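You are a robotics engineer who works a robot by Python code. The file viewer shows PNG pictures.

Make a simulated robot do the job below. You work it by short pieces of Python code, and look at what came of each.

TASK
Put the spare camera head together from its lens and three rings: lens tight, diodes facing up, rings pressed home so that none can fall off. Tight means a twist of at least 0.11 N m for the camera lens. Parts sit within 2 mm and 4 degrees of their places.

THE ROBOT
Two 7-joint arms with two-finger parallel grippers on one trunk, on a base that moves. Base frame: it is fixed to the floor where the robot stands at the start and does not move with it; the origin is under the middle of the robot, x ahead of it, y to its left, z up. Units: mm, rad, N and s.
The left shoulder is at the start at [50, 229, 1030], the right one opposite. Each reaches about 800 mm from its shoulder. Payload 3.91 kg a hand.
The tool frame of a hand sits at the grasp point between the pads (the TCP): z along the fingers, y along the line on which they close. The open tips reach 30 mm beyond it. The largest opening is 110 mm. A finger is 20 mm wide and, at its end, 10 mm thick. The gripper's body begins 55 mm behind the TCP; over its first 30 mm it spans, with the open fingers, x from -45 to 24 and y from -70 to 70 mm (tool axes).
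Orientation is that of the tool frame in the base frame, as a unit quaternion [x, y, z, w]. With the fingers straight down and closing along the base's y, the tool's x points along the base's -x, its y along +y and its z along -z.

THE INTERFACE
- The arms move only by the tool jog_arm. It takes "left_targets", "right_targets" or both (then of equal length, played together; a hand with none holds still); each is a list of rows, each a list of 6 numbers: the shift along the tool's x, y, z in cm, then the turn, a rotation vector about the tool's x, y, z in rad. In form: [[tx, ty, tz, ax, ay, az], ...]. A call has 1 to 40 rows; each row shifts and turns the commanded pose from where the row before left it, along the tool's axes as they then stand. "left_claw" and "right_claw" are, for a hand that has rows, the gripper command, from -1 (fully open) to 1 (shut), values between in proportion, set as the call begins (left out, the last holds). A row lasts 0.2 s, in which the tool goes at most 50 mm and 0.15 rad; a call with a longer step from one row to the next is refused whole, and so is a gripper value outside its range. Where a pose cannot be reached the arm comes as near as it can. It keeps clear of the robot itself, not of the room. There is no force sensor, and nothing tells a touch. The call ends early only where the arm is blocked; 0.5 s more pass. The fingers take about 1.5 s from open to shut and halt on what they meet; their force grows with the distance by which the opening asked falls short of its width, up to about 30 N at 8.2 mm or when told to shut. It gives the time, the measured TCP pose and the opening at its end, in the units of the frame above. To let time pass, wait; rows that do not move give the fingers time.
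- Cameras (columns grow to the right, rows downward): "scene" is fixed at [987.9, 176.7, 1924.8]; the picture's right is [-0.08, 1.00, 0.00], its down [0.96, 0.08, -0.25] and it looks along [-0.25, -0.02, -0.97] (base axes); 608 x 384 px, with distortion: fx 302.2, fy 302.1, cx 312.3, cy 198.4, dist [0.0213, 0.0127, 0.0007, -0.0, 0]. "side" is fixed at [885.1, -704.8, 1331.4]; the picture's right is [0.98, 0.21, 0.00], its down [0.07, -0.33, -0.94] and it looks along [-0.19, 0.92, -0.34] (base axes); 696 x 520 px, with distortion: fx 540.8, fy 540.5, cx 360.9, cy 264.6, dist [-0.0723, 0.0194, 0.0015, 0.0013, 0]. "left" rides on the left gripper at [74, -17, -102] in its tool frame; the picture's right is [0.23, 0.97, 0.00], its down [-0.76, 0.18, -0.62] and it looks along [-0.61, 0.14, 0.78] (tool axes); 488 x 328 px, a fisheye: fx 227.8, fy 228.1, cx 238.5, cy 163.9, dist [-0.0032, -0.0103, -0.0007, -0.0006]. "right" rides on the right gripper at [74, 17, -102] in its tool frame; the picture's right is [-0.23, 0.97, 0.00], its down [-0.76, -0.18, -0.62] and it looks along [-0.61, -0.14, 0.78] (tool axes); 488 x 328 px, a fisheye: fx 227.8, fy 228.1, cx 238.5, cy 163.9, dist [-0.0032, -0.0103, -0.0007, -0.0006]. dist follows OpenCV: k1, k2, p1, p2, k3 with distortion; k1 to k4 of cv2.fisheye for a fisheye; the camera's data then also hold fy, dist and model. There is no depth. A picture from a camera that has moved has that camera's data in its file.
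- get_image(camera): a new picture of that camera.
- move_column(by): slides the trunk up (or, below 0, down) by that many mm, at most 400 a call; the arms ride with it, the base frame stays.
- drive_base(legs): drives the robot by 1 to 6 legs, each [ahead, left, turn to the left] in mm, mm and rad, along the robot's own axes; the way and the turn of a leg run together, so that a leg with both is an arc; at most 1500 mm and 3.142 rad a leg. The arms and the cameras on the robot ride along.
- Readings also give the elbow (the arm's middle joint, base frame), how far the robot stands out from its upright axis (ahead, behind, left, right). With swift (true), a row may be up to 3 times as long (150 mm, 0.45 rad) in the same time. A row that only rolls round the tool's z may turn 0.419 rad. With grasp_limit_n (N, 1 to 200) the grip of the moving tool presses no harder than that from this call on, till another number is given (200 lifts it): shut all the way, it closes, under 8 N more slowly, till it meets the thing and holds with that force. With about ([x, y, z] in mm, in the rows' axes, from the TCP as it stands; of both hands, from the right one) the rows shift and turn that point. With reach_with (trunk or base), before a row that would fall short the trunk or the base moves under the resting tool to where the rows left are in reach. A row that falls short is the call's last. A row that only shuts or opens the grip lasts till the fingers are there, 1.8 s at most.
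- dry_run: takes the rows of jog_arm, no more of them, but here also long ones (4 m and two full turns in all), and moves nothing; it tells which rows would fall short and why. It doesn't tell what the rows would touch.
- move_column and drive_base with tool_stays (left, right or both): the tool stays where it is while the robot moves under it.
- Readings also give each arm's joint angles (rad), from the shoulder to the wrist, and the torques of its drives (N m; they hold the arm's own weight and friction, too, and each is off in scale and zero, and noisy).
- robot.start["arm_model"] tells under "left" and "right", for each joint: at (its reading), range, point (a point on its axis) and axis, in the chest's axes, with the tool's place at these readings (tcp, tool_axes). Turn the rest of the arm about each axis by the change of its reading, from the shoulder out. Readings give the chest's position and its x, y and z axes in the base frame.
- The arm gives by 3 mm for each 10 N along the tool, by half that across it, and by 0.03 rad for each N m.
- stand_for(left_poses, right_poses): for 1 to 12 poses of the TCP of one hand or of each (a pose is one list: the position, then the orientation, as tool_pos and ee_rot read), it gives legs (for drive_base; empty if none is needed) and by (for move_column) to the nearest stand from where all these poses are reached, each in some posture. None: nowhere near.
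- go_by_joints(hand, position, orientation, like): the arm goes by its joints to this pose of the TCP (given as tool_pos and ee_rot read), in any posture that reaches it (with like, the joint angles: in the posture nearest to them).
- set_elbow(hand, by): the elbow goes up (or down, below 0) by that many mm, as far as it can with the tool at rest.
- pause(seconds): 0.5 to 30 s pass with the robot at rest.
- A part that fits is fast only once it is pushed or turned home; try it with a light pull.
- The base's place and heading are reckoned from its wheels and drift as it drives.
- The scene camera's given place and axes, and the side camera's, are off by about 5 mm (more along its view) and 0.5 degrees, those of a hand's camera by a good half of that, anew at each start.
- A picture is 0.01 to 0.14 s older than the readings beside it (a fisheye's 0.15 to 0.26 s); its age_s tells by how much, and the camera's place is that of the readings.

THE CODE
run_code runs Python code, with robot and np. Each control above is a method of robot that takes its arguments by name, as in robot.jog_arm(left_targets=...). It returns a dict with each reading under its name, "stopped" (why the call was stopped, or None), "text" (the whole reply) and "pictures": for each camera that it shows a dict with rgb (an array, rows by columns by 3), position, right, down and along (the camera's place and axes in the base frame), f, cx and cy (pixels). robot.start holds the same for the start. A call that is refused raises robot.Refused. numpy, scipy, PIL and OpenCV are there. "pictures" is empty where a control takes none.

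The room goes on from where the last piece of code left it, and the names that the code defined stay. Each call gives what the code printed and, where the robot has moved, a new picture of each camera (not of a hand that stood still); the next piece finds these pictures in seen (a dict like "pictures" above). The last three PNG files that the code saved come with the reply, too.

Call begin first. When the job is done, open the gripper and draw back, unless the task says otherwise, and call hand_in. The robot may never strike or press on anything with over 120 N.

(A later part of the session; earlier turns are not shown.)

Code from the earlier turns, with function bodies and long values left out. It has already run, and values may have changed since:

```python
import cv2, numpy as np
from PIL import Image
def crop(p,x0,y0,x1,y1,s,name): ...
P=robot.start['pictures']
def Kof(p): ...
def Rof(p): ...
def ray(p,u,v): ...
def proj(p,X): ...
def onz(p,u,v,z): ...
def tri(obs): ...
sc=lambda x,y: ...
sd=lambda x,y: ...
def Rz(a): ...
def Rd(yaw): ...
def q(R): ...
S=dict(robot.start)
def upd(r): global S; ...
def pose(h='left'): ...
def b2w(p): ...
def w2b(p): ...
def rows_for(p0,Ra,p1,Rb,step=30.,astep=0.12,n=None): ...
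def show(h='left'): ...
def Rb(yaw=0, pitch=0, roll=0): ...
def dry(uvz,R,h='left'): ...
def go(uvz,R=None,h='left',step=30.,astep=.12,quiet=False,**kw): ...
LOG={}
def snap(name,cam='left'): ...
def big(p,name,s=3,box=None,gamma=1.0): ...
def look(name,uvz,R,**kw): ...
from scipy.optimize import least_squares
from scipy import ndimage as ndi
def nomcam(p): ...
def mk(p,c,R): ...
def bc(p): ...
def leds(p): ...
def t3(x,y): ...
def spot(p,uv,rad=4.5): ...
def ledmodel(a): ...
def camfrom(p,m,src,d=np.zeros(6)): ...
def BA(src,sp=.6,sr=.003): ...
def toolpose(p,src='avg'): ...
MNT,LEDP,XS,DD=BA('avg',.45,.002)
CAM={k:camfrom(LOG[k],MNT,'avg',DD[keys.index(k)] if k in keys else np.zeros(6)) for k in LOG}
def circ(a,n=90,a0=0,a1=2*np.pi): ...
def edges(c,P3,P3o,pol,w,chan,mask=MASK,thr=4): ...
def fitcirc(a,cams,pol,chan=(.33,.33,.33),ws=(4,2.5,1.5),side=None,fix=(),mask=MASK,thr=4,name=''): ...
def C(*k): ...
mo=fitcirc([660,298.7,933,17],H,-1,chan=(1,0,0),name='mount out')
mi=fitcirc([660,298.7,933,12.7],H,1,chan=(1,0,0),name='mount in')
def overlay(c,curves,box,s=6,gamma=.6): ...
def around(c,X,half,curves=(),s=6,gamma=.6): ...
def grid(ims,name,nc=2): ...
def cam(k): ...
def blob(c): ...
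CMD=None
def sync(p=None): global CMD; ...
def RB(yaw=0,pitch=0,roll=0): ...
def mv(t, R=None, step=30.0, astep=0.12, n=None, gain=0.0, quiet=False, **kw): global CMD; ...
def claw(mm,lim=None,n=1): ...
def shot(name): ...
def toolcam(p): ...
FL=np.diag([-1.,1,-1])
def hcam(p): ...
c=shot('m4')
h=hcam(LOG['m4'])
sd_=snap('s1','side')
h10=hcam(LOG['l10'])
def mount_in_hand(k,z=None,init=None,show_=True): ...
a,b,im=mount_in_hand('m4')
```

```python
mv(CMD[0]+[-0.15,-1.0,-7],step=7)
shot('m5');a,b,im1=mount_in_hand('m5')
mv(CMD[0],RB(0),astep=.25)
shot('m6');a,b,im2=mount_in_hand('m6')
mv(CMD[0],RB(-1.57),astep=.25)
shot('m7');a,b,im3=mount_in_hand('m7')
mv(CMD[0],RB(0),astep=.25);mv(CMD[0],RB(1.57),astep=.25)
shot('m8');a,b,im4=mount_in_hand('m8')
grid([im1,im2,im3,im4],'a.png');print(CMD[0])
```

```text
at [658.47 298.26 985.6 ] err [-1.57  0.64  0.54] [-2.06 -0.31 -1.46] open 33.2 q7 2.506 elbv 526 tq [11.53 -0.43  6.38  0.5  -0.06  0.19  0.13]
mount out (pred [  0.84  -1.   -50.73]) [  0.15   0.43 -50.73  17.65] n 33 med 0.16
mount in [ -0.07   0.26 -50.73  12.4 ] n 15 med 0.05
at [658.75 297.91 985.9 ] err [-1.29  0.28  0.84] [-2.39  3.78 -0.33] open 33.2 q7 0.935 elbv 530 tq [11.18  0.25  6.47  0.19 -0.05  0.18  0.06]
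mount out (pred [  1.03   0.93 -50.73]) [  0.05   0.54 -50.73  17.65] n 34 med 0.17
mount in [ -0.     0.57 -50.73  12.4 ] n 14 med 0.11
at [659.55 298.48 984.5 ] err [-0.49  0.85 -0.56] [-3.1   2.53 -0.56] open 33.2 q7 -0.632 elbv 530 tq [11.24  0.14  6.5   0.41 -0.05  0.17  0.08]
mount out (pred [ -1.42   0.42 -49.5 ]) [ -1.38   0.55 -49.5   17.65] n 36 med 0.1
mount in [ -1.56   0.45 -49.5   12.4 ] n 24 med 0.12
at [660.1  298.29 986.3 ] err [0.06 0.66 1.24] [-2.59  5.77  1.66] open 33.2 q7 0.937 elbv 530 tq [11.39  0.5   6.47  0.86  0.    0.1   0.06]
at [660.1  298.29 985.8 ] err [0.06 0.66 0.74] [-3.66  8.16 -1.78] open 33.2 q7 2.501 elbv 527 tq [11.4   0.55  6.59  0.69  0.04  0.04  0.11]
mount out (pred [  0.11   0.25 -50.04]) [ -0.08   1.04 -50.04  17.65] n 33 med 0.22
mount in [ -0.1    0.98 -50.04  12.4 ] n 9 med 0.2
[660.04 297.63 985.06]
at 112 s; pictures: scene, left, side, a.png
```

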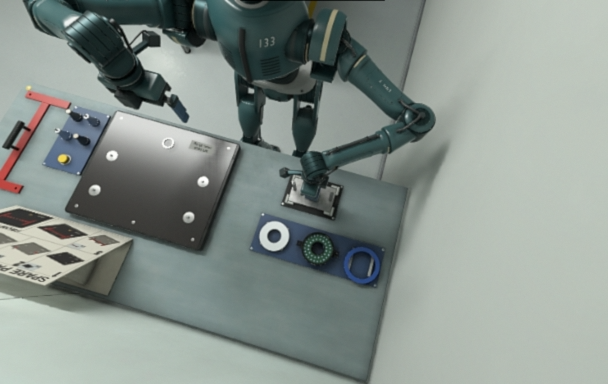

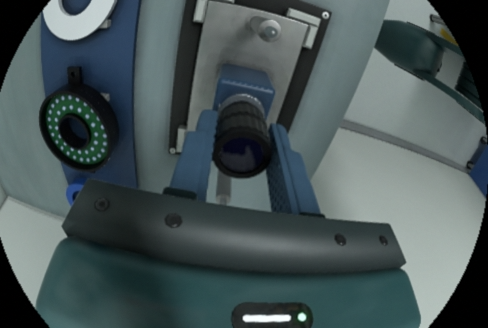

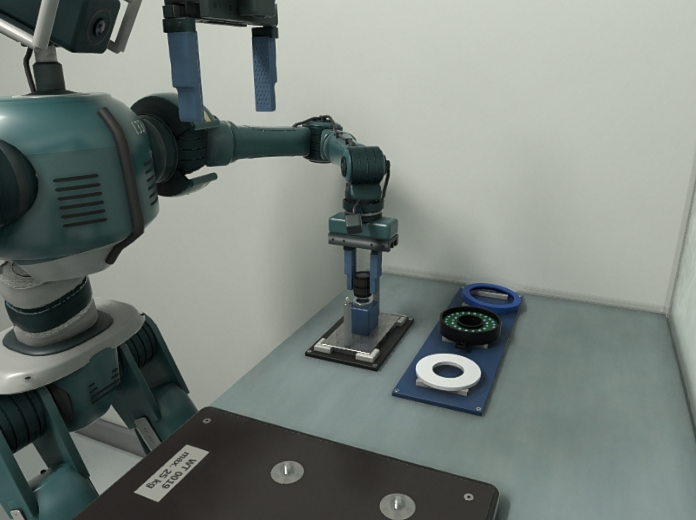

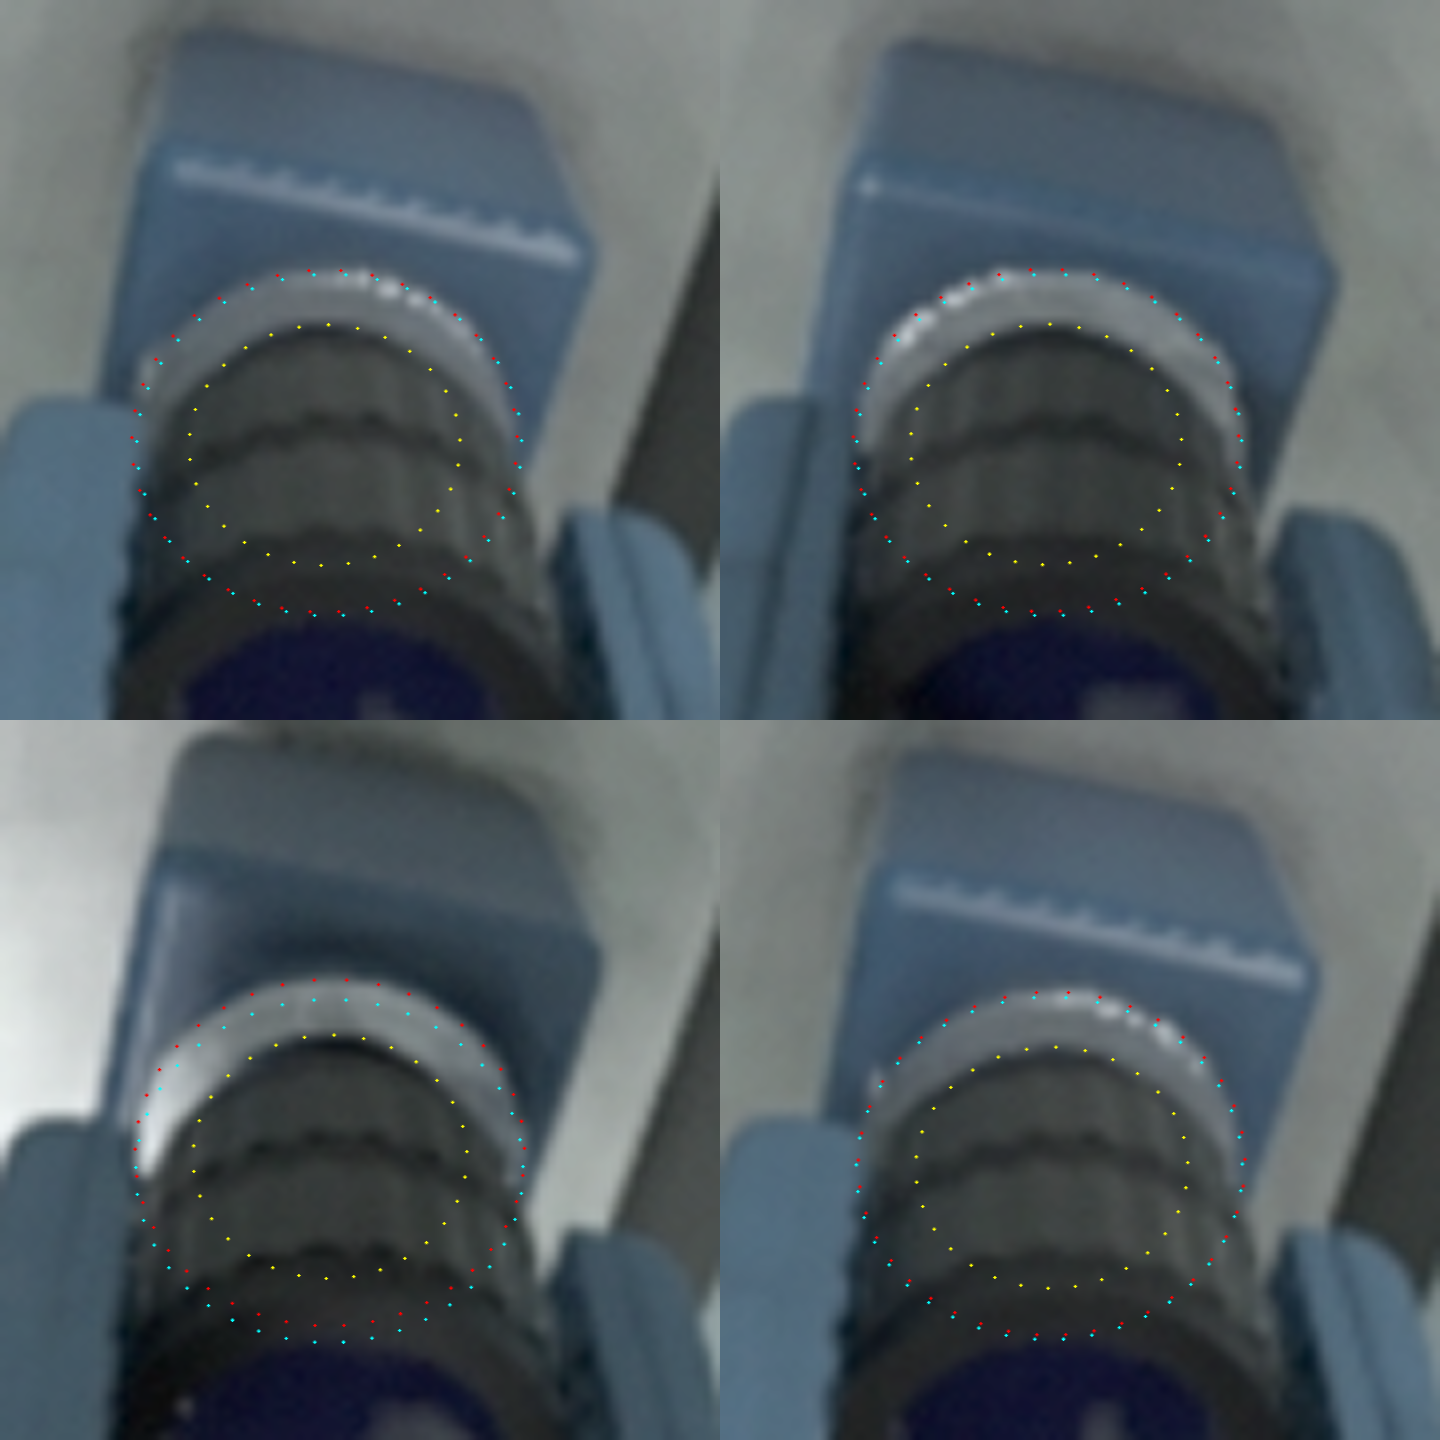

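```python
def side(n=1,cam_='side'):
    return np.mean([robot.get_image(camera=cam_)['pictures'][cam_]['rgb'].astype(np.float32) for i in range(n)],0)
def shift(ref,im,box,init=(0,0)):
    x0,y0,x1,y1=box;g0=ndi.gaussian_filter(ref.mean(2),.6);g1=ndi.spline_filter(ndi.gaussian_filter(im.mean(2),.6)[max(0,y0-40):y1+40,max(0,x0-40):x1+40].astype(float))
    yy,xx=np.mgrid[y0:y1,x0:x1];T=g0[y0:y1,x0:x1];yy=yy-max(0,y0-40);xx=xx-max(0,x0-40)
    def f(a): return (a[2]*ndi.map_coordinates(g1,[yy+a[1],xx+a[0]],order=3,prefilter=False,mode='nearest')+a[3]-T).ravel()
    s=least_squares(f,[init[0],init[1],1,0],loss='soft_l1',f_scale=4,diff_step=None);return s.x[:2]
SIDE=bc(P['side'])
pz=(proj(SIDE,[660,298,961])-proj(SIDE,[660,298,960]))[0];print('px per mm up',pz,proj(SIDE,[660,298,960]))
ref=side();big({'rgb':ref.astype(np.uint8)},'a.png',8,(320,210,410,340),.7)
HB=(332,222,396,256);BB=(352,305,378,336)
z0=CMD[0][2]
for dz in [-3,-2,-1.5,-1.5,-1.5]:
    mv(CMD[0]+[0,0,dz]);im=side()
    s=shift(ref,im,HB,(0,(CMD[0][2]-z0)*pz[1]));print('cmd %.1f'%(CMD[0][2]-z0),'hand dz %.2f'%(s[1]/pz[1]),'dx px',s[0].round(2),'body',shift(ref,im,BB))
big({'rgb':im.astype(np.uint8)},'b.png',8,(320,210,410,340),.7)
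```

```text
px per mm up [ 0.   -0.52] [[362.21 292.27]]
at [661.2  298.41 982.1 ] err [1.16 0.78 0.04] [-2.11  6.89 -4.59] open 33.2 q7 2.498 elbv 530 tq [11.52  0.34  6.34  0.66 -0.06  0.18  0.09]
cmd -3.0 hand dz -2.04 dx px 0.01 body [-0.01 -0.  ]
at [660.72 298.72 980.1 ] err [0.69 1.09 0.04] [-2.11  6.89 -4.59] open 33.2 q7 2.498 elbv 528 tq [11.55  0.4   6.3   0.71 -0.04  0.18  0.1 ]
cmd -5.0 hand dz -5.07 dx px 0.03 body [0.01 0.01]
at [660.55 297.05 979.9 ] err [ 0.51 -0.58  1.34] [-2.11  6.89 -4.59] open 33.2 q7 2.496 elbv 528 tq [11.43  0.37  6.34  0.75 -0.06  0.18  0.1 ]
cmd -6.5 hand dz -6.16 dx px 0.04 body [-0.    0.01]
at [660.49 297.86 978.  ] err [0.45 0.23 0.94] [-2.11  6.89 -4.59] open 33.2 q7 2.496 elbv 527 tq [11.34  1.23  6.61  1.12 -0.03  0.2   0.04]
cmd -8.0 hand dz -8.12 dx px 0.02 body [0.08 0.17]
at [660.06 298.48 977.4 ] err [0.02 0.86 1.84] [-1.55  1.27 -4.59] open 33.2 q7 2.499 elbv 529 tq [11.45  0.37  5.77  1.01  0.39 -0.09  0.06]
cmd -9.5 hand dz -9.06 dx px -0.16 body [0.08 0.12]
at 114 s; pictures: scene, left, side, a.png, b.png
```

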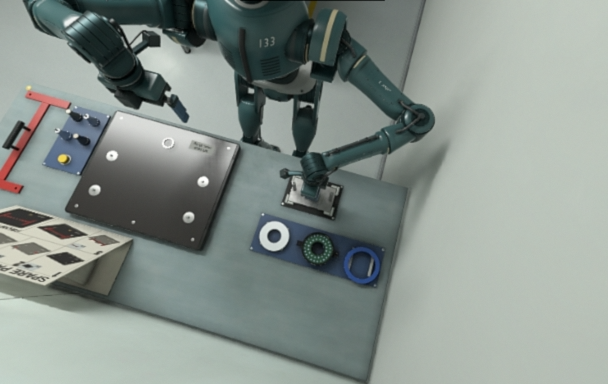

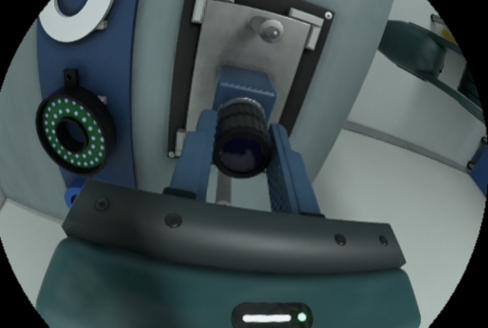

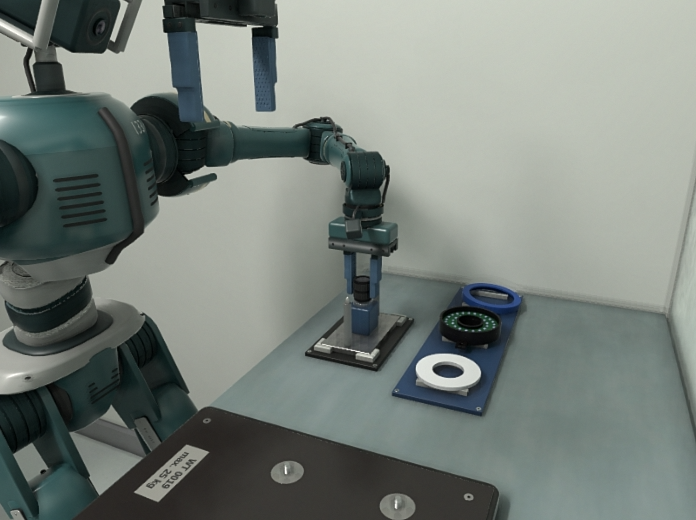

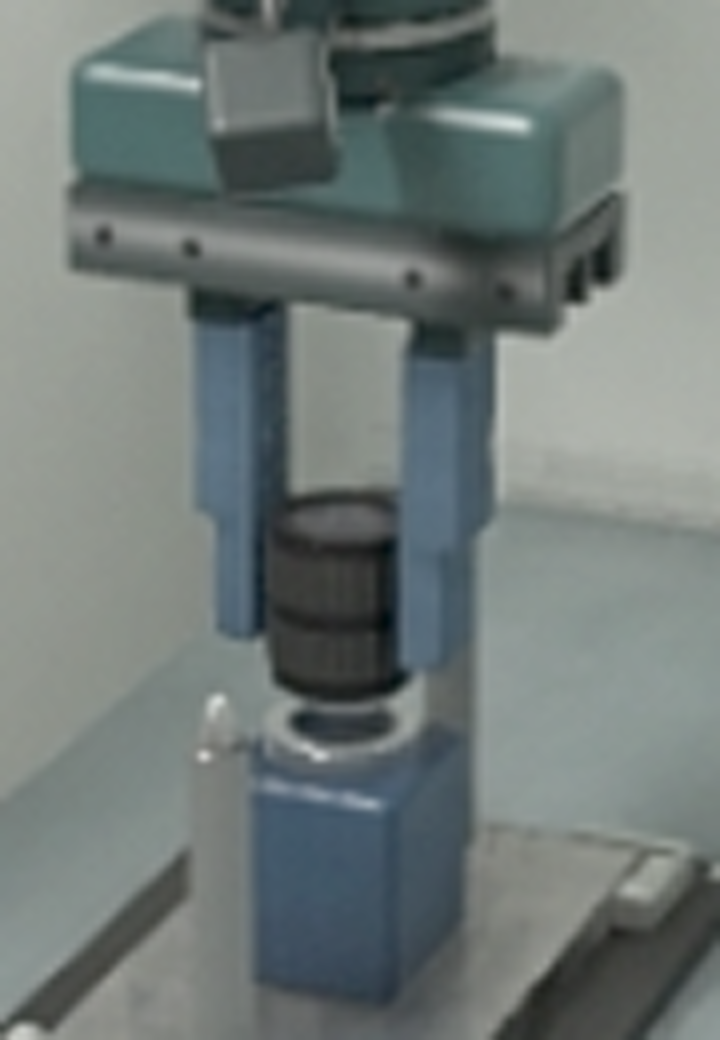

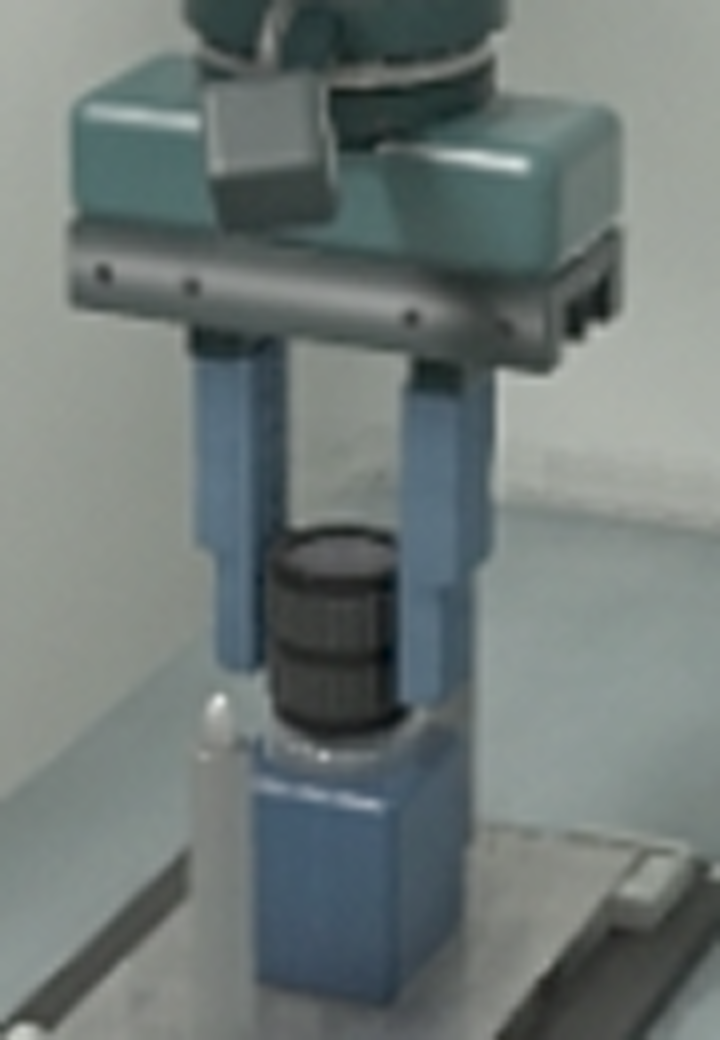

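```python
for dz in [-1.2]:
    mv(CMD[0]+[0,0,dz]);im=side()
    s=shift(ref,im,HB,(0,(CMD[0][2]-z0)*pz[1]));print('cmd %.1f'%(CMD[0][2]-z0),'hand dz %.2f'%(s[1]/pz[1]),'dx px',s[0].round(2),'body',shift(ref,im,BB))
shot('m9');a,b,im1=mount_in_hand('m9')
h=hcam(LOG['m9']);fitcirc([0.5,1,-2,16.3],[h],1,side='far',fix=(2,),mask=None,name='top in hand')
grid([im1,overlay(h,[],(200,60,290,150),8,.7)],'a.png')
```

```text
at [660.06 298.48 977.4 ] err [0.02 0.86 3.04] [-1.55  1.27 -4.59] open 33.2 q7 2.498 elbv 527 tq [ 9.54 -0.45  5.25  0.92  0.29  0.64  0.06]
cmd -10.7 hand dz -9.06 dx px -0.38 body [-0.04  0.14]
mount out (pred [  0.49   0.18 -42.54]) [ -0.43   0.81 -42.54  17.65] n 26 med 0.14
numpy/_core/fromnumeric.py:3860: RuntimeWarning: Mean of empty slice.
  return _methods._mean(a, axis=axis, dtype=dtype,
numpy/_core/_methods.py:144: RuntimeWarning: invalid value encountered in scalar divide
  ret = ret.dtype.type(ret / rcount)
mount in [ -0.43   0.81 -42.54  12.4 ] n 0 med nan
top in hand [ 0.34  0.78 -2.   16.56] n 47 med 0.1
at 115 s; pictures: scene, side, a.png
```

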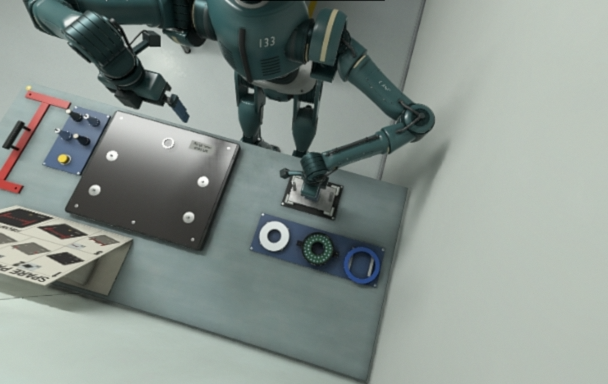

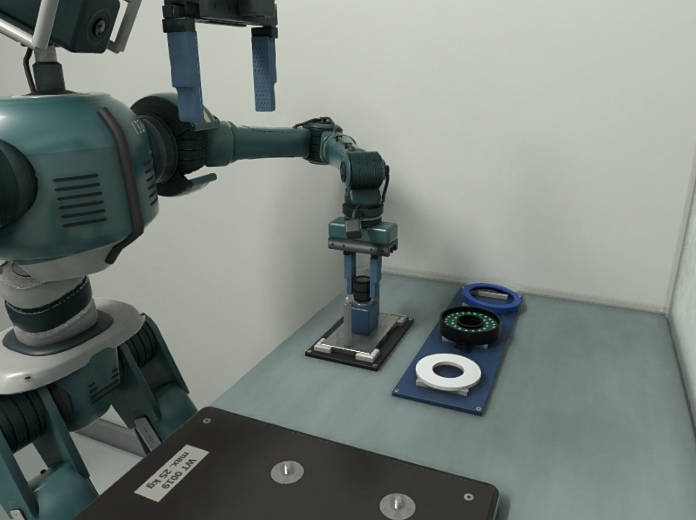

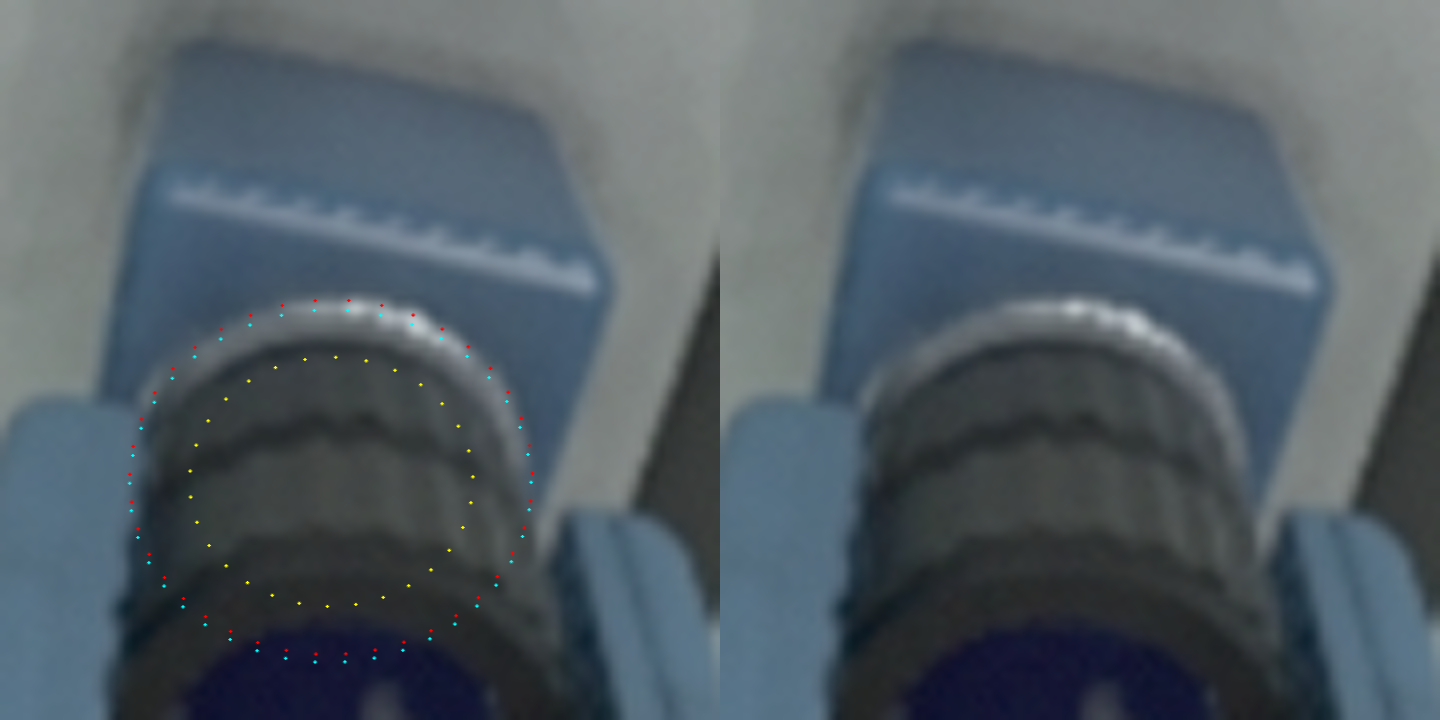

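```python
def tq(n=6):
    T=[]
    for i in range(n):
        upd(robot.pause(seconds=0.5));T.append(S['left_joint torques'])
    return np.mean(T,0)
YAW=1.57
def turn(d,dz=0,astep=.15,quiet=False):
    global YAW
    YAW+=d
    return mv(CMD[0]+[0,0,dz],Rz(d)@CMD[1],astep=astep,quiet=quiet)
print(tq())
sref=side()
for i in range(4):
    turn(-np.pi/4,dz=-0.1)
print(tq())
im=side()
shot('m10');a,b,im1=mount_in_hand('m10',z=-42.5)
big({'rgb':np.hstack([sref[260:340,330:395],im[260:340,330:395]]).astype(np.uint8)},'b.png',10,None,.7)
Image.fromarray(im1).save('a.png')
print('lens shift',shift(sref,im,(355,273,368,303))/[1,pz[1]])
```

```text
[10.04 -0.51  5.26  1.01  0.17  0.69  0.12]
at [660.27 298.42 977.3 ] err [0.24 0.8  3.04] [-0.94  1.76 -0.54] open 33.2 q7 1.717 elbv 529 tq [9.62 0.1  5.16 0.79 0.03 0.28 0.05]
at [660.33 298.13 977.2 ] err [0.3  0.5  3.04] [-0.4   3.98  0.46] open 33.2 q7 0.934 elbv 526 tq [9.3  0.11 5.01 0.9  0.04 0.23 0.06]
at [660.16 297.99 976.9 ] err [0.12 0.37 2.84] [4.99 2.67 0.75] open 33.2 q7 0.154 elbv 527 tq [10.06  0.39  5.51  0.99  0.04  0.13  0.05]
at [659.88 297.84 976.7 ] err [-0.15  0.21  2.74] [ 2.53  3.1  -3.33] open 33.2 q7 -0.637 elbv 528 tq [ 9.99  0.09  5.49  0.92 -0.07  0.29  0.04]
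[10.43  0.46  5.37  0.9   0.06  0.27  0.1 ]
mount out (pred [ -1.89   0.18 -42.5 ]) [ -0.17   0.61 -42.5   17.65] n 27 med 0.13
mount in [ -0.17   0.61 -42.5   12.4 ] n 0 med nan
lens shift [-0.16 -0.43]
at 128 s; pictures: scene, left, side, b.png, a.png
```

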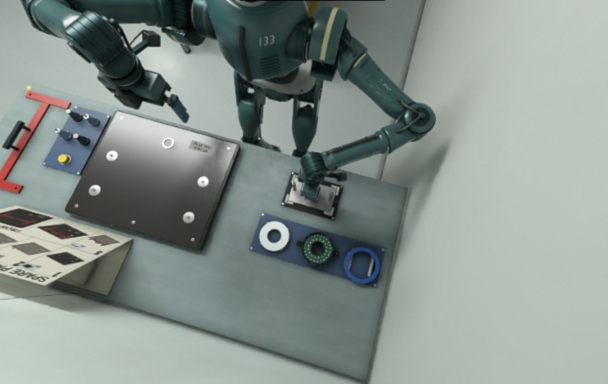

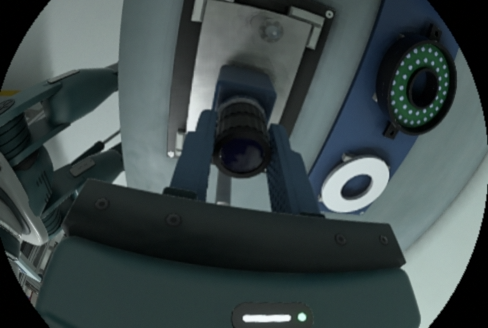

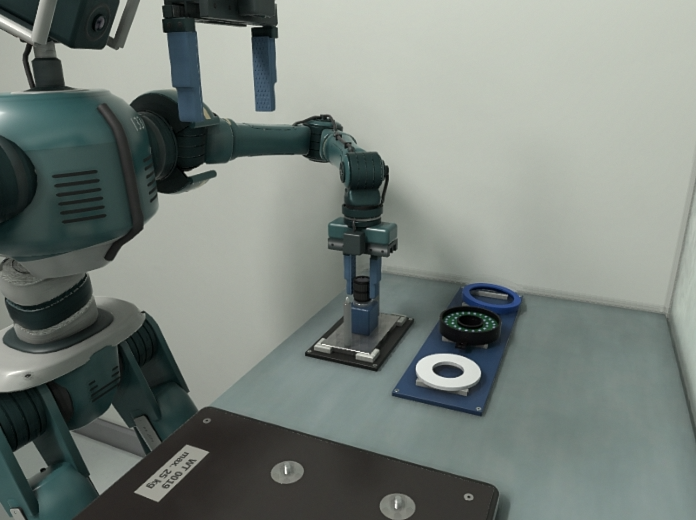

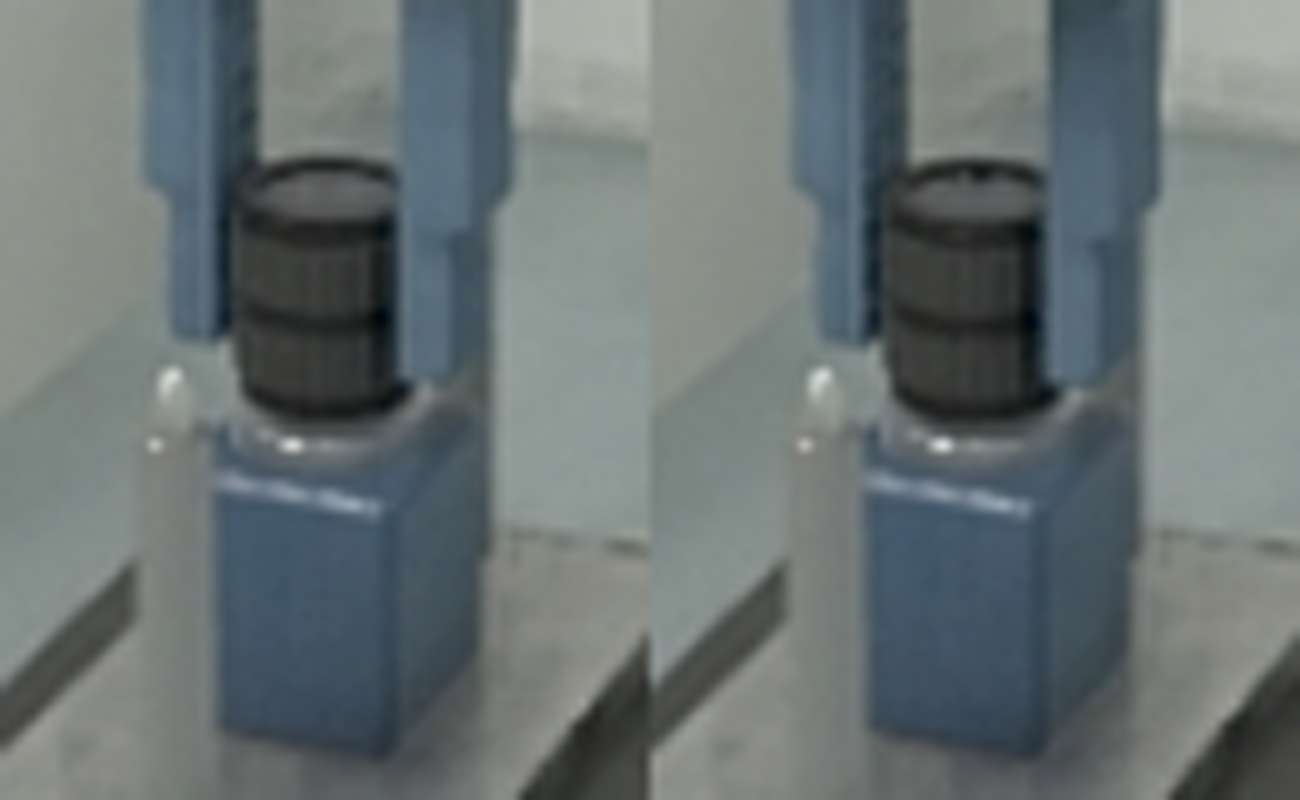

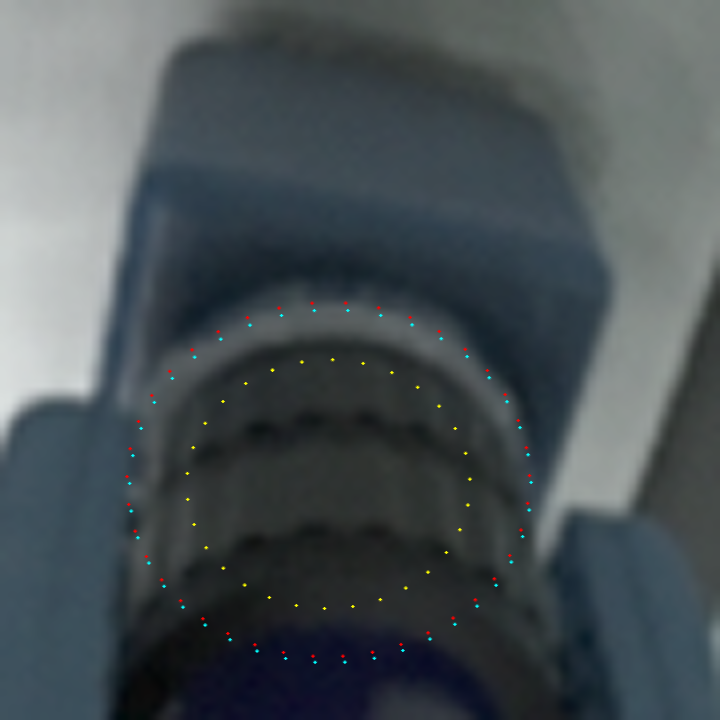

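```python
for i in range(2):
    turn(-np.pi/4,dz=-0.1)
print(tq(4),S['left_joint angles'])
r0=side()
mv(CMD[0]+[0,0,4.5]);print(tq(3))
r1=side();print('hand rise on pull',shift(r0,r1,(340,228,390,258))/[1,pz[1]])
mv(CMD[0]+[0,0,-2.3]);print(tq(3))
```

```text
at [659.65 297.99 976.6 ] err [-0.39  0.36  2.74] [0.82 2.71 0.04] open 33.2 q7 -1.421 elbv 529 tq [10.02  0.81  5.49  1.13 -0.09  0.33  0.05]
at [659.28 297.3  976.8 ] err [-0.76 -0.32  3.04] [1.99 0.2  0.46] open 33.2 q7 -2.203 elbv 525 tq [ 9.85  0.39  5.46  0.76 -0.05  0.25  0.05]
[10.32  0.1   5.24  0.79 -0.02  0.26  0.08] [1.442, 1.121, -1.545, 2.073, 1.477, -1.52, -2.203]
at [659.26 297.4  976.8 ] err [-0.78 -0.23 -1.46] [1.99 0.2  0.46] open 33.2 q7 -2.199 elbv 528 tq [13.74  1.    8.21  0.81 -0.04  0.03  0.16]
[14.8   0.07  8.8   0.83 -0.03  0.13  0.1 ]
hand rise on pull [0.26 0.35]
at [659.59 297.78 976.8 ] err [-0.45  0.15  0.84] [1.99 0.2  2.45] open 33.2 q7 -2.201 elbv 526 tq [13.12  0.44  7.93  0.52  0.    0.26  0.07]
[13.07  0.73  7.43  0.77 -0.06  0.18  0.12]
at 137 s; pictures: scene, left, side
```

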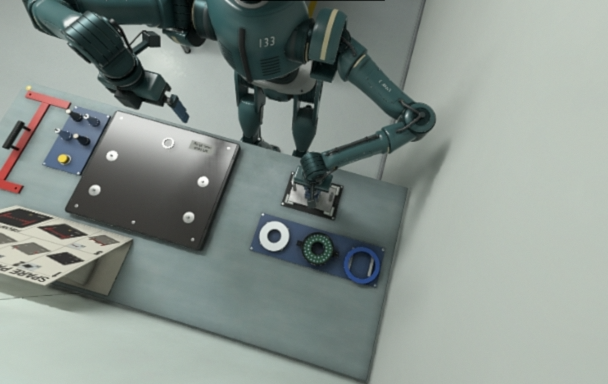

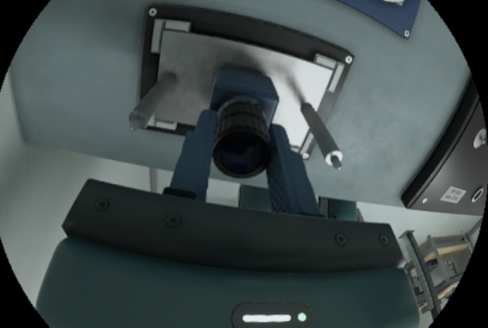

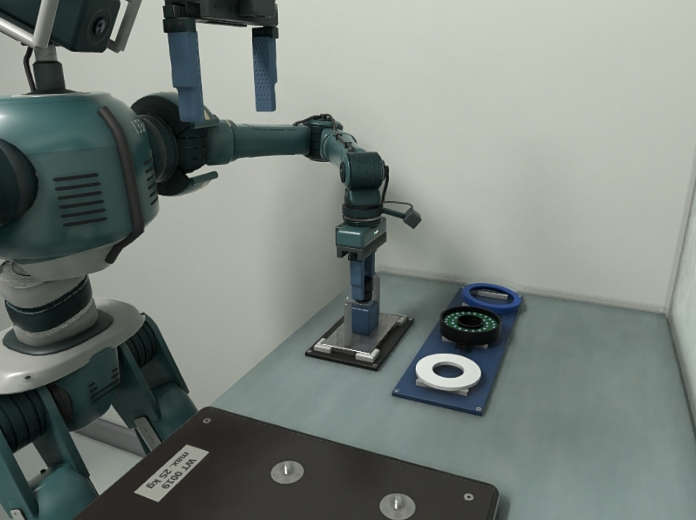

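```python
def backstroke():
    claw(46)
    tot=1.57-YAW
    while tot>1e-6:
        d=min(tot,2.4);turn(d,astep=.3,quiet=True);tot-=d
def lensz(k):
    h=hcam(LOG[k]);t,R=toolpose(LOG[k])
    a=fitcirc([0.4,.8,-2,16.4],[h],1,side='far',fix=(2,),mask=None,name='top in hand')
def stroke(n=6,lim=8):
    claw(0,lim=lim)
    for i in range(n):
        turn(-np.pi/4,dz=-0.1,astep=.16)
        if S['left_joint torques'][6]<-0.03:
            t=tq(4);print('torque',t)
            if t[6]<0.0: return True
    return False
backstroke();shot('m11');lensz('m11');a,b,im1=mount_in_hand('m11',z=-42)
im=side();print('lens shift',shift(sref,im,(355,273,368,303))/[1,pz[1]]);print(tq(4),CMD[0])
Image.fromarray(im1).save('a.png')
```

```text
opening 46.1
top in hand [ 0.57  0.3  -2.   16.11] n 48 med 0.09
mount out (pred [  1.55   0.58 -42.  ]) [ -0.1    0.35 -42.    17.65] n 26 med 0.16
mount in [ -0.1    0.35 -42.    12.4 ] n 0 med nan
lens shift [ 0.18 -0.62]
[11.56  0.74  6.2   0.76 -0.    0.12  0.1 ] [660.04 297.63 975.96]
at 144 s; pictures: scene, left, side, a.png
```

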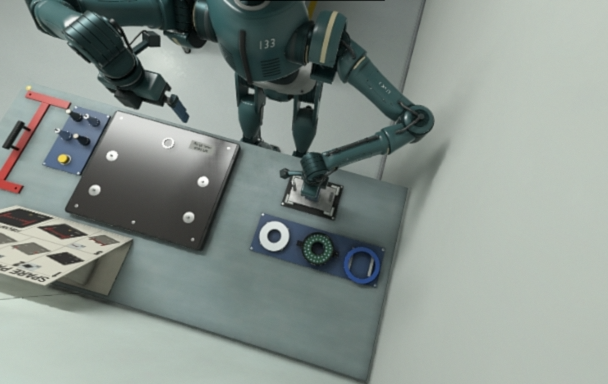

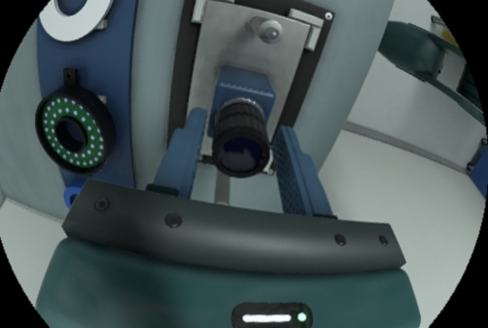

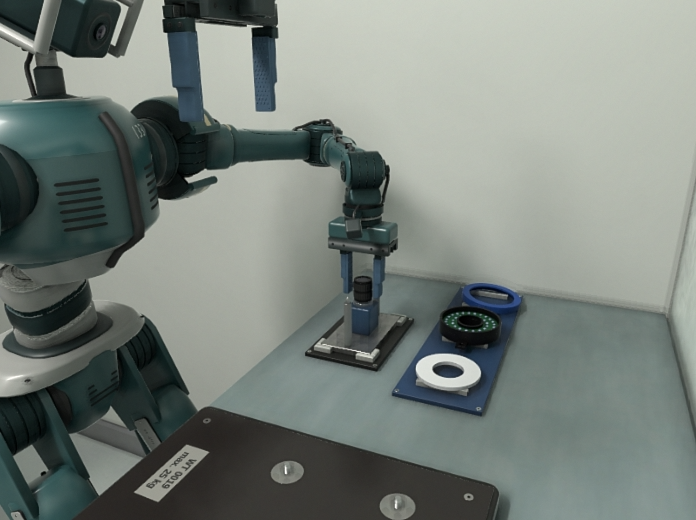

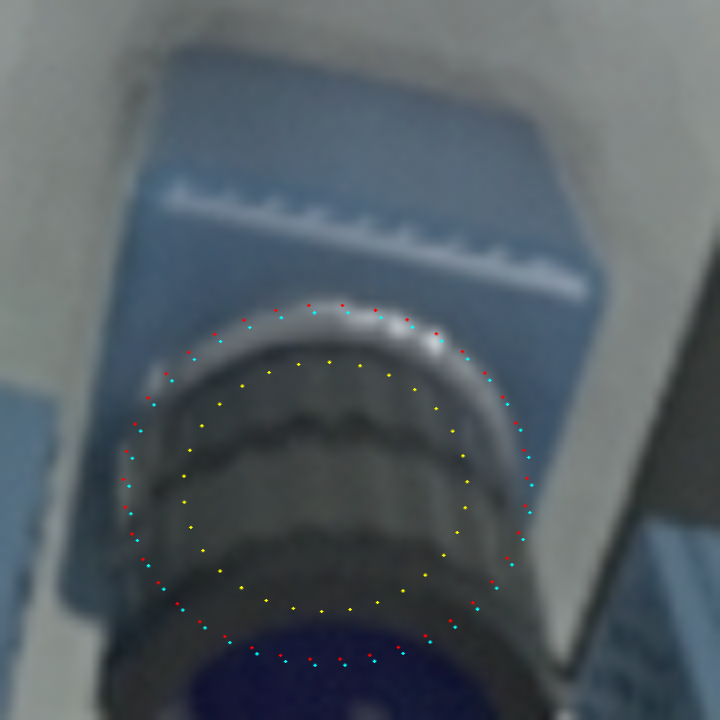

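```python
for k in range(2):
    hit=stroke()
    if hit: break
    backstroke()
    im=side();print('=== lens shift',shift(sref,im,(355,273,368,303))/[1,pz[1]])
print(hit,YAW)
```

```text
opening 33.3
at [660.63 297.17 977.2 ] err [ 0.59 -0.46  1.34] [-1.07  6.23 -2.45] open 33.3 q7 1.717 elbv 525 tq [11.55 -0.54  6.45  0.83  0.06  0.64  0.16]
at [660.35 297.52 977.1 ] err [ 0.32 -0.11  1.34] [1.99 0.2  0.46] open 33.2 q7 0.935 elbv 526 tq [11.1   1.23  6.42  0.97  0.02  0.23  0.06]
at [660.63 297.68 976.9 ] err [0.59 0.05 1.24] [ 3.25 -3.07 -1.96] open 33.3 q7 0.147 elbv 528 tq [11.33 -0.41  6.42  1.48  0.04  0.46  0.05]
at [661.02 297.76 976.8 ] err [0.98 0.13 1.24] [ 4.36 -0.99 -7.4 ] open 33.3 q7 -0.641 elbv 527 tq [10.78 -0.77  6.28  1.2   0.26  0.44  0.06]
at [661.14 297.68 976.7 ] err [1.1  0.05 1.24] [-2.71  0.82 -4.37] open 33.2 q7 -1.426 elbv 525 tq [10.62  0.11  5.98  1.55  0.41 -0.07  0.05]
at [660.88 297.43 976.6 ] err [ 0.85 -0.2   1.24] [-0.4   3.98 -3.52] open 33.2 q7 -2.208 elbv 526 tq [11.09 -0.04  6.35  0.79 -0.04  0.08  0.05]
opening 46.1
=== lens shift [ 0.01 -1.21]
opening 33.3
at [660.67 297.48 977.1 ] err [ 0.63 -0.14  1.84] [ 1.63  5.42 -2.45] open 33.3 q7 1.712 elbv 529 tq [11.08  0.97  6.29  1.05 -0.01  0.07  0.05]
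at [660.69 297.39 977.  ] err [ 0.65 -0.24  1.84] [ 3.58  4.38 -5.5 ] open 33.3 q7 0.927 elbv 527 tq [11.08  1.43  6.19  1.09  0.01  0.12  0.06]
at [660.69 297.39 976.9 ] err [ 0.65 -0.24  1.84] [ 0.    0.   -6.43] open 33.3 q7 0.14 elbv 528 tq [11.31  1.19  6.18  0.84  0.05  0.06  0.06]
at [660.59 297.37 976.8 ] err [ 0.55 -0.26  1.84] [ 0.    0.   -4.59] open 33.3 q7 -0.641 elbv 529 tq [12.48  1.31  6.98  0.9  -0.07  0.04  0.16]
at [661.02 297.25 976.8 ] err [ 0.98 -0.38  1.94] [0.82 2.71 1.95] open 33.3 q7 -1.422 elbv 528 tq [13.19  1.34  7.4   1.48 -0.06  0.43  0.03]
at [660.9  297.33 976.7 ] err [ 0.87 -0.3   1.94] [0.   0.   0.46] open 33.3 q7 -2.211 elbv 528 tq [12.28  1.36  7.26  1.01 -0.11  0.13  0.06]
opening 46.1
=== lens shift [ 0.34 -1.93]
False 1.5700000000000003
at 174 s; pictures: scene, side
```

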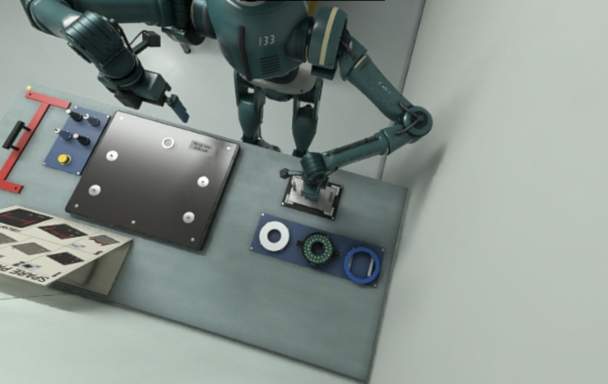

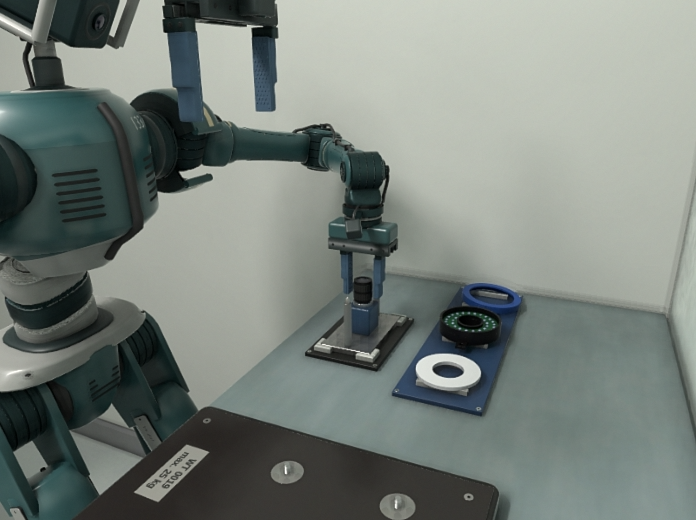

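```python
shot('m12');lensz('m12');a,b,im1=mount_in_hand('m12',z=-42)
for k in range(2):
    hit=stroke()
    if hit: break
    backstroke()
    im=side();print('=== lens shift',shift(sref,im,(355,273,368,303),(0,1))/[1,pz[1]])
print(hit,YAW)
shot('m13');a,b,im2=mount_in_hand('m13',z=-42);grid([im1,im2],'a.png')
```

```text
top in hand [-0.    0.36 -2.   16.01] n 48 med 0.1
mount out (pred [  0.75  -0.23 -42.  ]) [ -0.24   0.63 -42.    17.65] n 26 med 0.15
mount in [ -0.24   0.63 -42.    12.4 ] n 0 med nan
opening 32.9
at [659.31 297.62 975.8 ] err [-0.72 -0.01  1.14] [-1.89  3.53 -4.37] open 32.9 q7 1.709 elbv 529 tq [13.9   1.76  7.89  1.34  0.11 -0.13  0.17]
at [659.29 297.72 975.7 ] err [-0.74  0.09  1.14] [-0.4   3.98 -3.52] open 32.9 q7 0.925 elbv 527 tq [13.64  1.5   8.16  1.04 -0.17  0.08  0.05]
at [659.47 297.85 975.7 ] err [-0.57  0.23  1.24] [ 0.58  1.91 -3.72] open 32.9 q7 0.136 elbv 528 tq [13.96  1.63  8.18  1.05 -0.19  0.13  0.16]
at [659.88 297.84 975.8 ] err [-0.15  0.21  1.44] [-0.56  5.63 -3.33] open 32.9 q7 -0.644 elbv 529 tq [13.53  1.14  8.26  0.97 -0.2   0.19  0.05]
at [659.78 297.82 976.  ] err [-0.25  0.19  1.74] [ 0.69  7.18 -4.37] open 32.9 q7 -1.429 elbv 524 tq [14.5   0.74  8.53  1.04 -0.01  0.25  0.05]
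at [659.8  297.72 975.9 ] err [-0.23  0.09  1.74] [-0.4   3.98 -3.52] open 32.9 q7 -2.213 elbv 530 tq [14.63  0.88  8.09  1.09 -0.16  0.17  0.04]
opening 46.5
=== lens shift [ 0.33 -2.45]
opening 33.2
at [660.12 297.17 978.1 ] err [ 0.08 -0.46  4.04] [ 0.    0.   -2.45] open 33.2 q7 1.714 elbv 528 tq [11.14  1.8   6.33  1.07 -0.01  0.17  0.05]
at [660.16 297.48 978.  ] err [ 0.12 -0.14  4.04] [-0.2   1.99  0.46] open 33.2 q7 0.93 elbv 528 tq [11.24  1.26  6.58  0.74 -0.1   0.24  0.06]
at [659.65 298.5  977.7 ] err [-0.39  0.87  3.84] [ 3.07  3.25 -1.01] open 33.2 q7 0.145 elbv 527 tq [12.88  0.07  7.14  1.66  0.09  0.53  0.06]
at [659.74 298.52 977.6 ] err [-0.29  0.89  3.84] [ 1.27  1.55 -4.59] open 33.2 q7 -0.642 elbv 527 tq [12.14  0.17  6.95  1.77  0.39  0.39  0.06]
at [660.1  298.29 977.6 ] err [0.06 0.66 3.94] [ 2.58  3.65 -6.86] open 33.2 q7 -1.429 elbv 525 tq [12.35 -0.04  7.4   1.22  0.01  0.68  0.04]
at [660.04 298.07 977.5 ] err [0.   0.44 3.94] [ 1.99  0.2  -3.52] open 33.2 q7 -2.21 elbv 526 tq [11.12  0.33  6.45  0.72  0.    0.07  0.05]
opening 46.0
=== lens shift [ 0.28 -2.82]
False 1.5700000000000003
mount out (pred [  0.45   0.06 -42.  ]) [ -0.35   1.12 -42.    17.65] n 26 med 0.16
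mount in [ -0.35   1.12 -42.    12.4 ] n 0 med nan
at 205 s; pictures: scene, side, a.png
```

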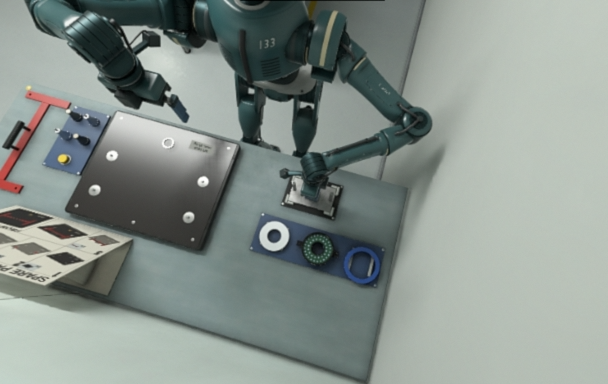

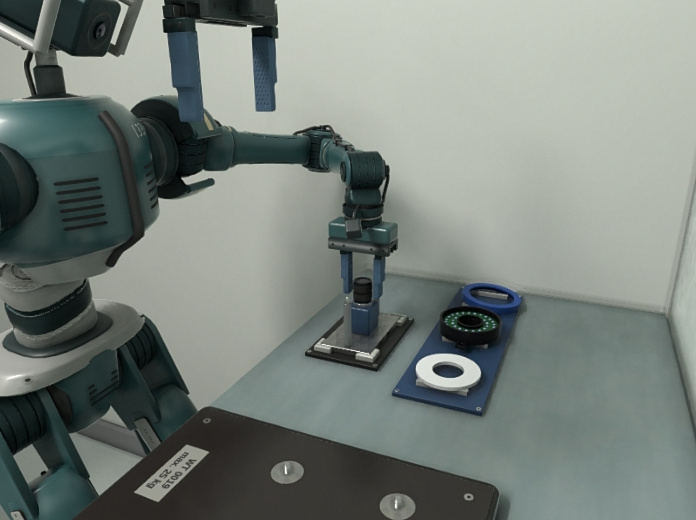

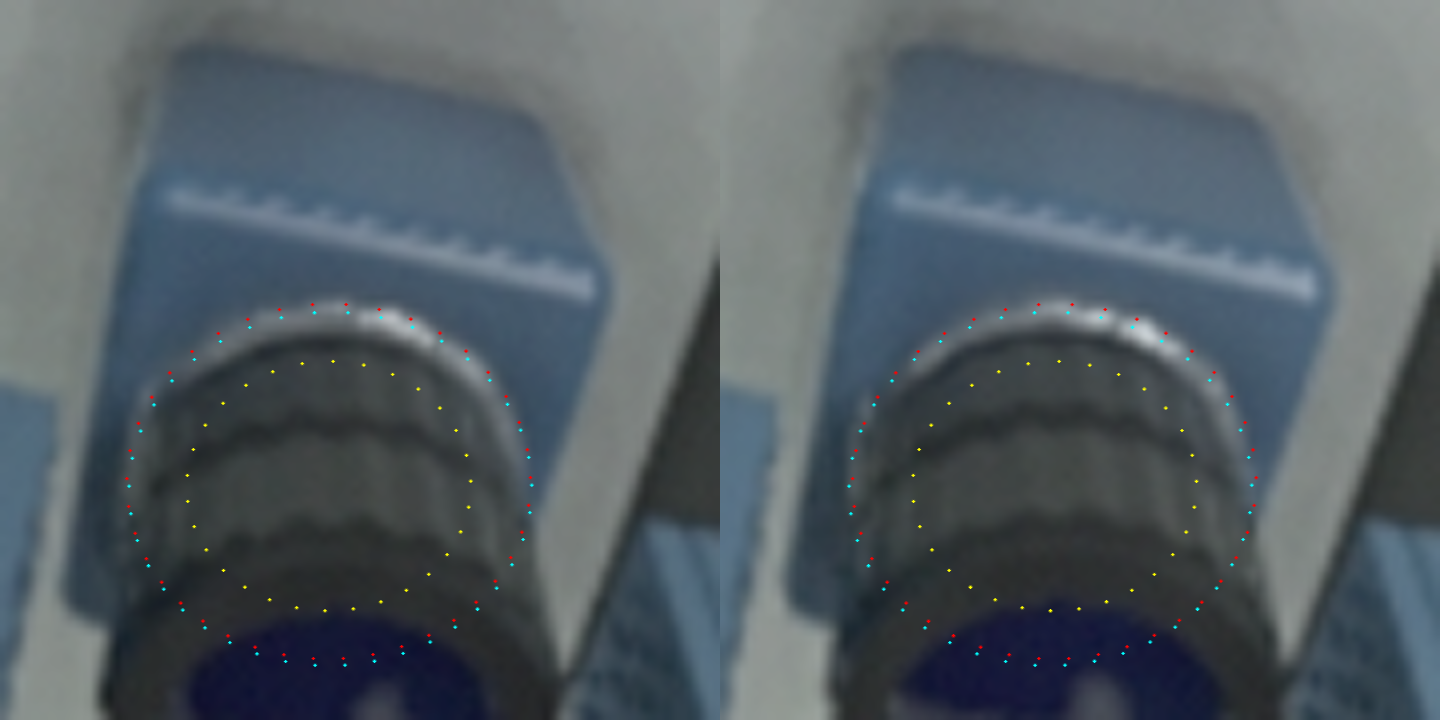

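```python
CMD[0][2]=976.7
for k in range(2):
    hit=stroke()
    if hit: break
    backstroke()
    im=side();print('=== lens shift',shift(sref,im,(355,273,368,303),(0,1.5))/[1,pz[1]])
print(hit,YAW)
```

```text
opening 33.2
at [659.51 298.68 976.4 ] err [-0.53  1.05 -0.2 ] [-1.89  3.53 -4.37] open 33.2 q7 1.712 elbv 526 tq [11.22  1.08  6.16  1.   -0.03  0.1   0.06]
at [659.45 298.97 976.3 ] err [-0.59  1.34 -0.2 ] [1.99 0.2  2.45] open 33.8 q7 0.934 elbv 527 tq [11.05  1.5   6.22  1.16  0.06  0.26 -0.11]
torque [11.5   1.35  6.11  1.05  0.02  0.1   0.02]
at [660.39 298.86 977.1 ] err [0.35 1.23 0.7 ] [0.58 1.91 0.75] open 33.3 q7 0.15 elbv 529 tq [10.96  1.31  6.34  1.28 -0.04  0.15  0.05]
at [659.41 297.13 976.5 ] err [-0.62 -0.5   0.2 ] [ 2.81  0.28 -1.78] open 33.3 q7 -0.635 elbv 525 tq [11.27  1.56  6.33  0.85 -0.09  0.13  0.  ]
at [659.3  297.21 977.2 ] err [-0.74 -0.42  1.  ] [ 0.94 -1.76 -0.54] open 33.3 q7 -1.421 elbv 527 tq [11.3   1.26  6.5   0.95 -0.13  0.27  0.01]
at [659.16 297.38 977.2 ] err [-0.88 -0.25  1.1 ] [1.79 2.19 0.46] open 33.6 q7 -2.21 elbv 526 tq [11.49 -0.23  6.51  1.22  0.1   0.66  0.  ]
opening 46.5
=== lens shift [ 0.23 -2.96]
opening 33.4
at [659.04 297.46 977.5 ] err [-1.   -0.17  1.5 ] [1.76 0.95 3.87] open 33.5 q7 1.717 elbv 527 tq [11.91  1.13  6.18  0.78  0.05  0.11  0.02]
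at [659.12 297.58 977.4 ] err [-0.92 -0.05  1.5 ] [ 2.19 -1.79  4.44] open 33.5 q7 0.935 elbv 528 tq [11.38 -0.18  6.58  1.12  0.1   0.54  0.01]
at [659.96 296.93 977.5 ] err [-0.07 -0.69  1.7 ] [0.58 1.91 3.46] open 33.5 q7 0.152 elbv 526 tq [10.87  0.84  6.19  0.75  0.02  0.1   0.01]
at [659.28 296.79 977.5 ] err [-0.76 -0.83  1.8 ] [ 1.55 -1.27  3.85] open 33.5 q7 -0.634 elbv 525 tq [11.17  0.95  6.41  0.76 -0.05  0.14  0.  ]
at [658.96 297.34 977.8 ] err [-1.07 -0.29  2.2 ] [ 2.71 -0.82 -2.45] open 33.5 q7 -1.422 elbv 528 tq [11.24  1.44  6.45  1.07 -0.17  0.34  0.01]
at [659.41 297.64 977.7 ] err [-0.62  0.01  2.2 ] [ 1.59  4.18 -1.53] open 33.4 q7 -2.21 elbv 530 tq [11.51 -0.14  6.61  0.72 -0.08  0.47  0.1 ]
opening 46.4
=== lens shift [ 0.14 -2.97]
False 1.5700000000000003
at 235 s; pictures: scene, side
```

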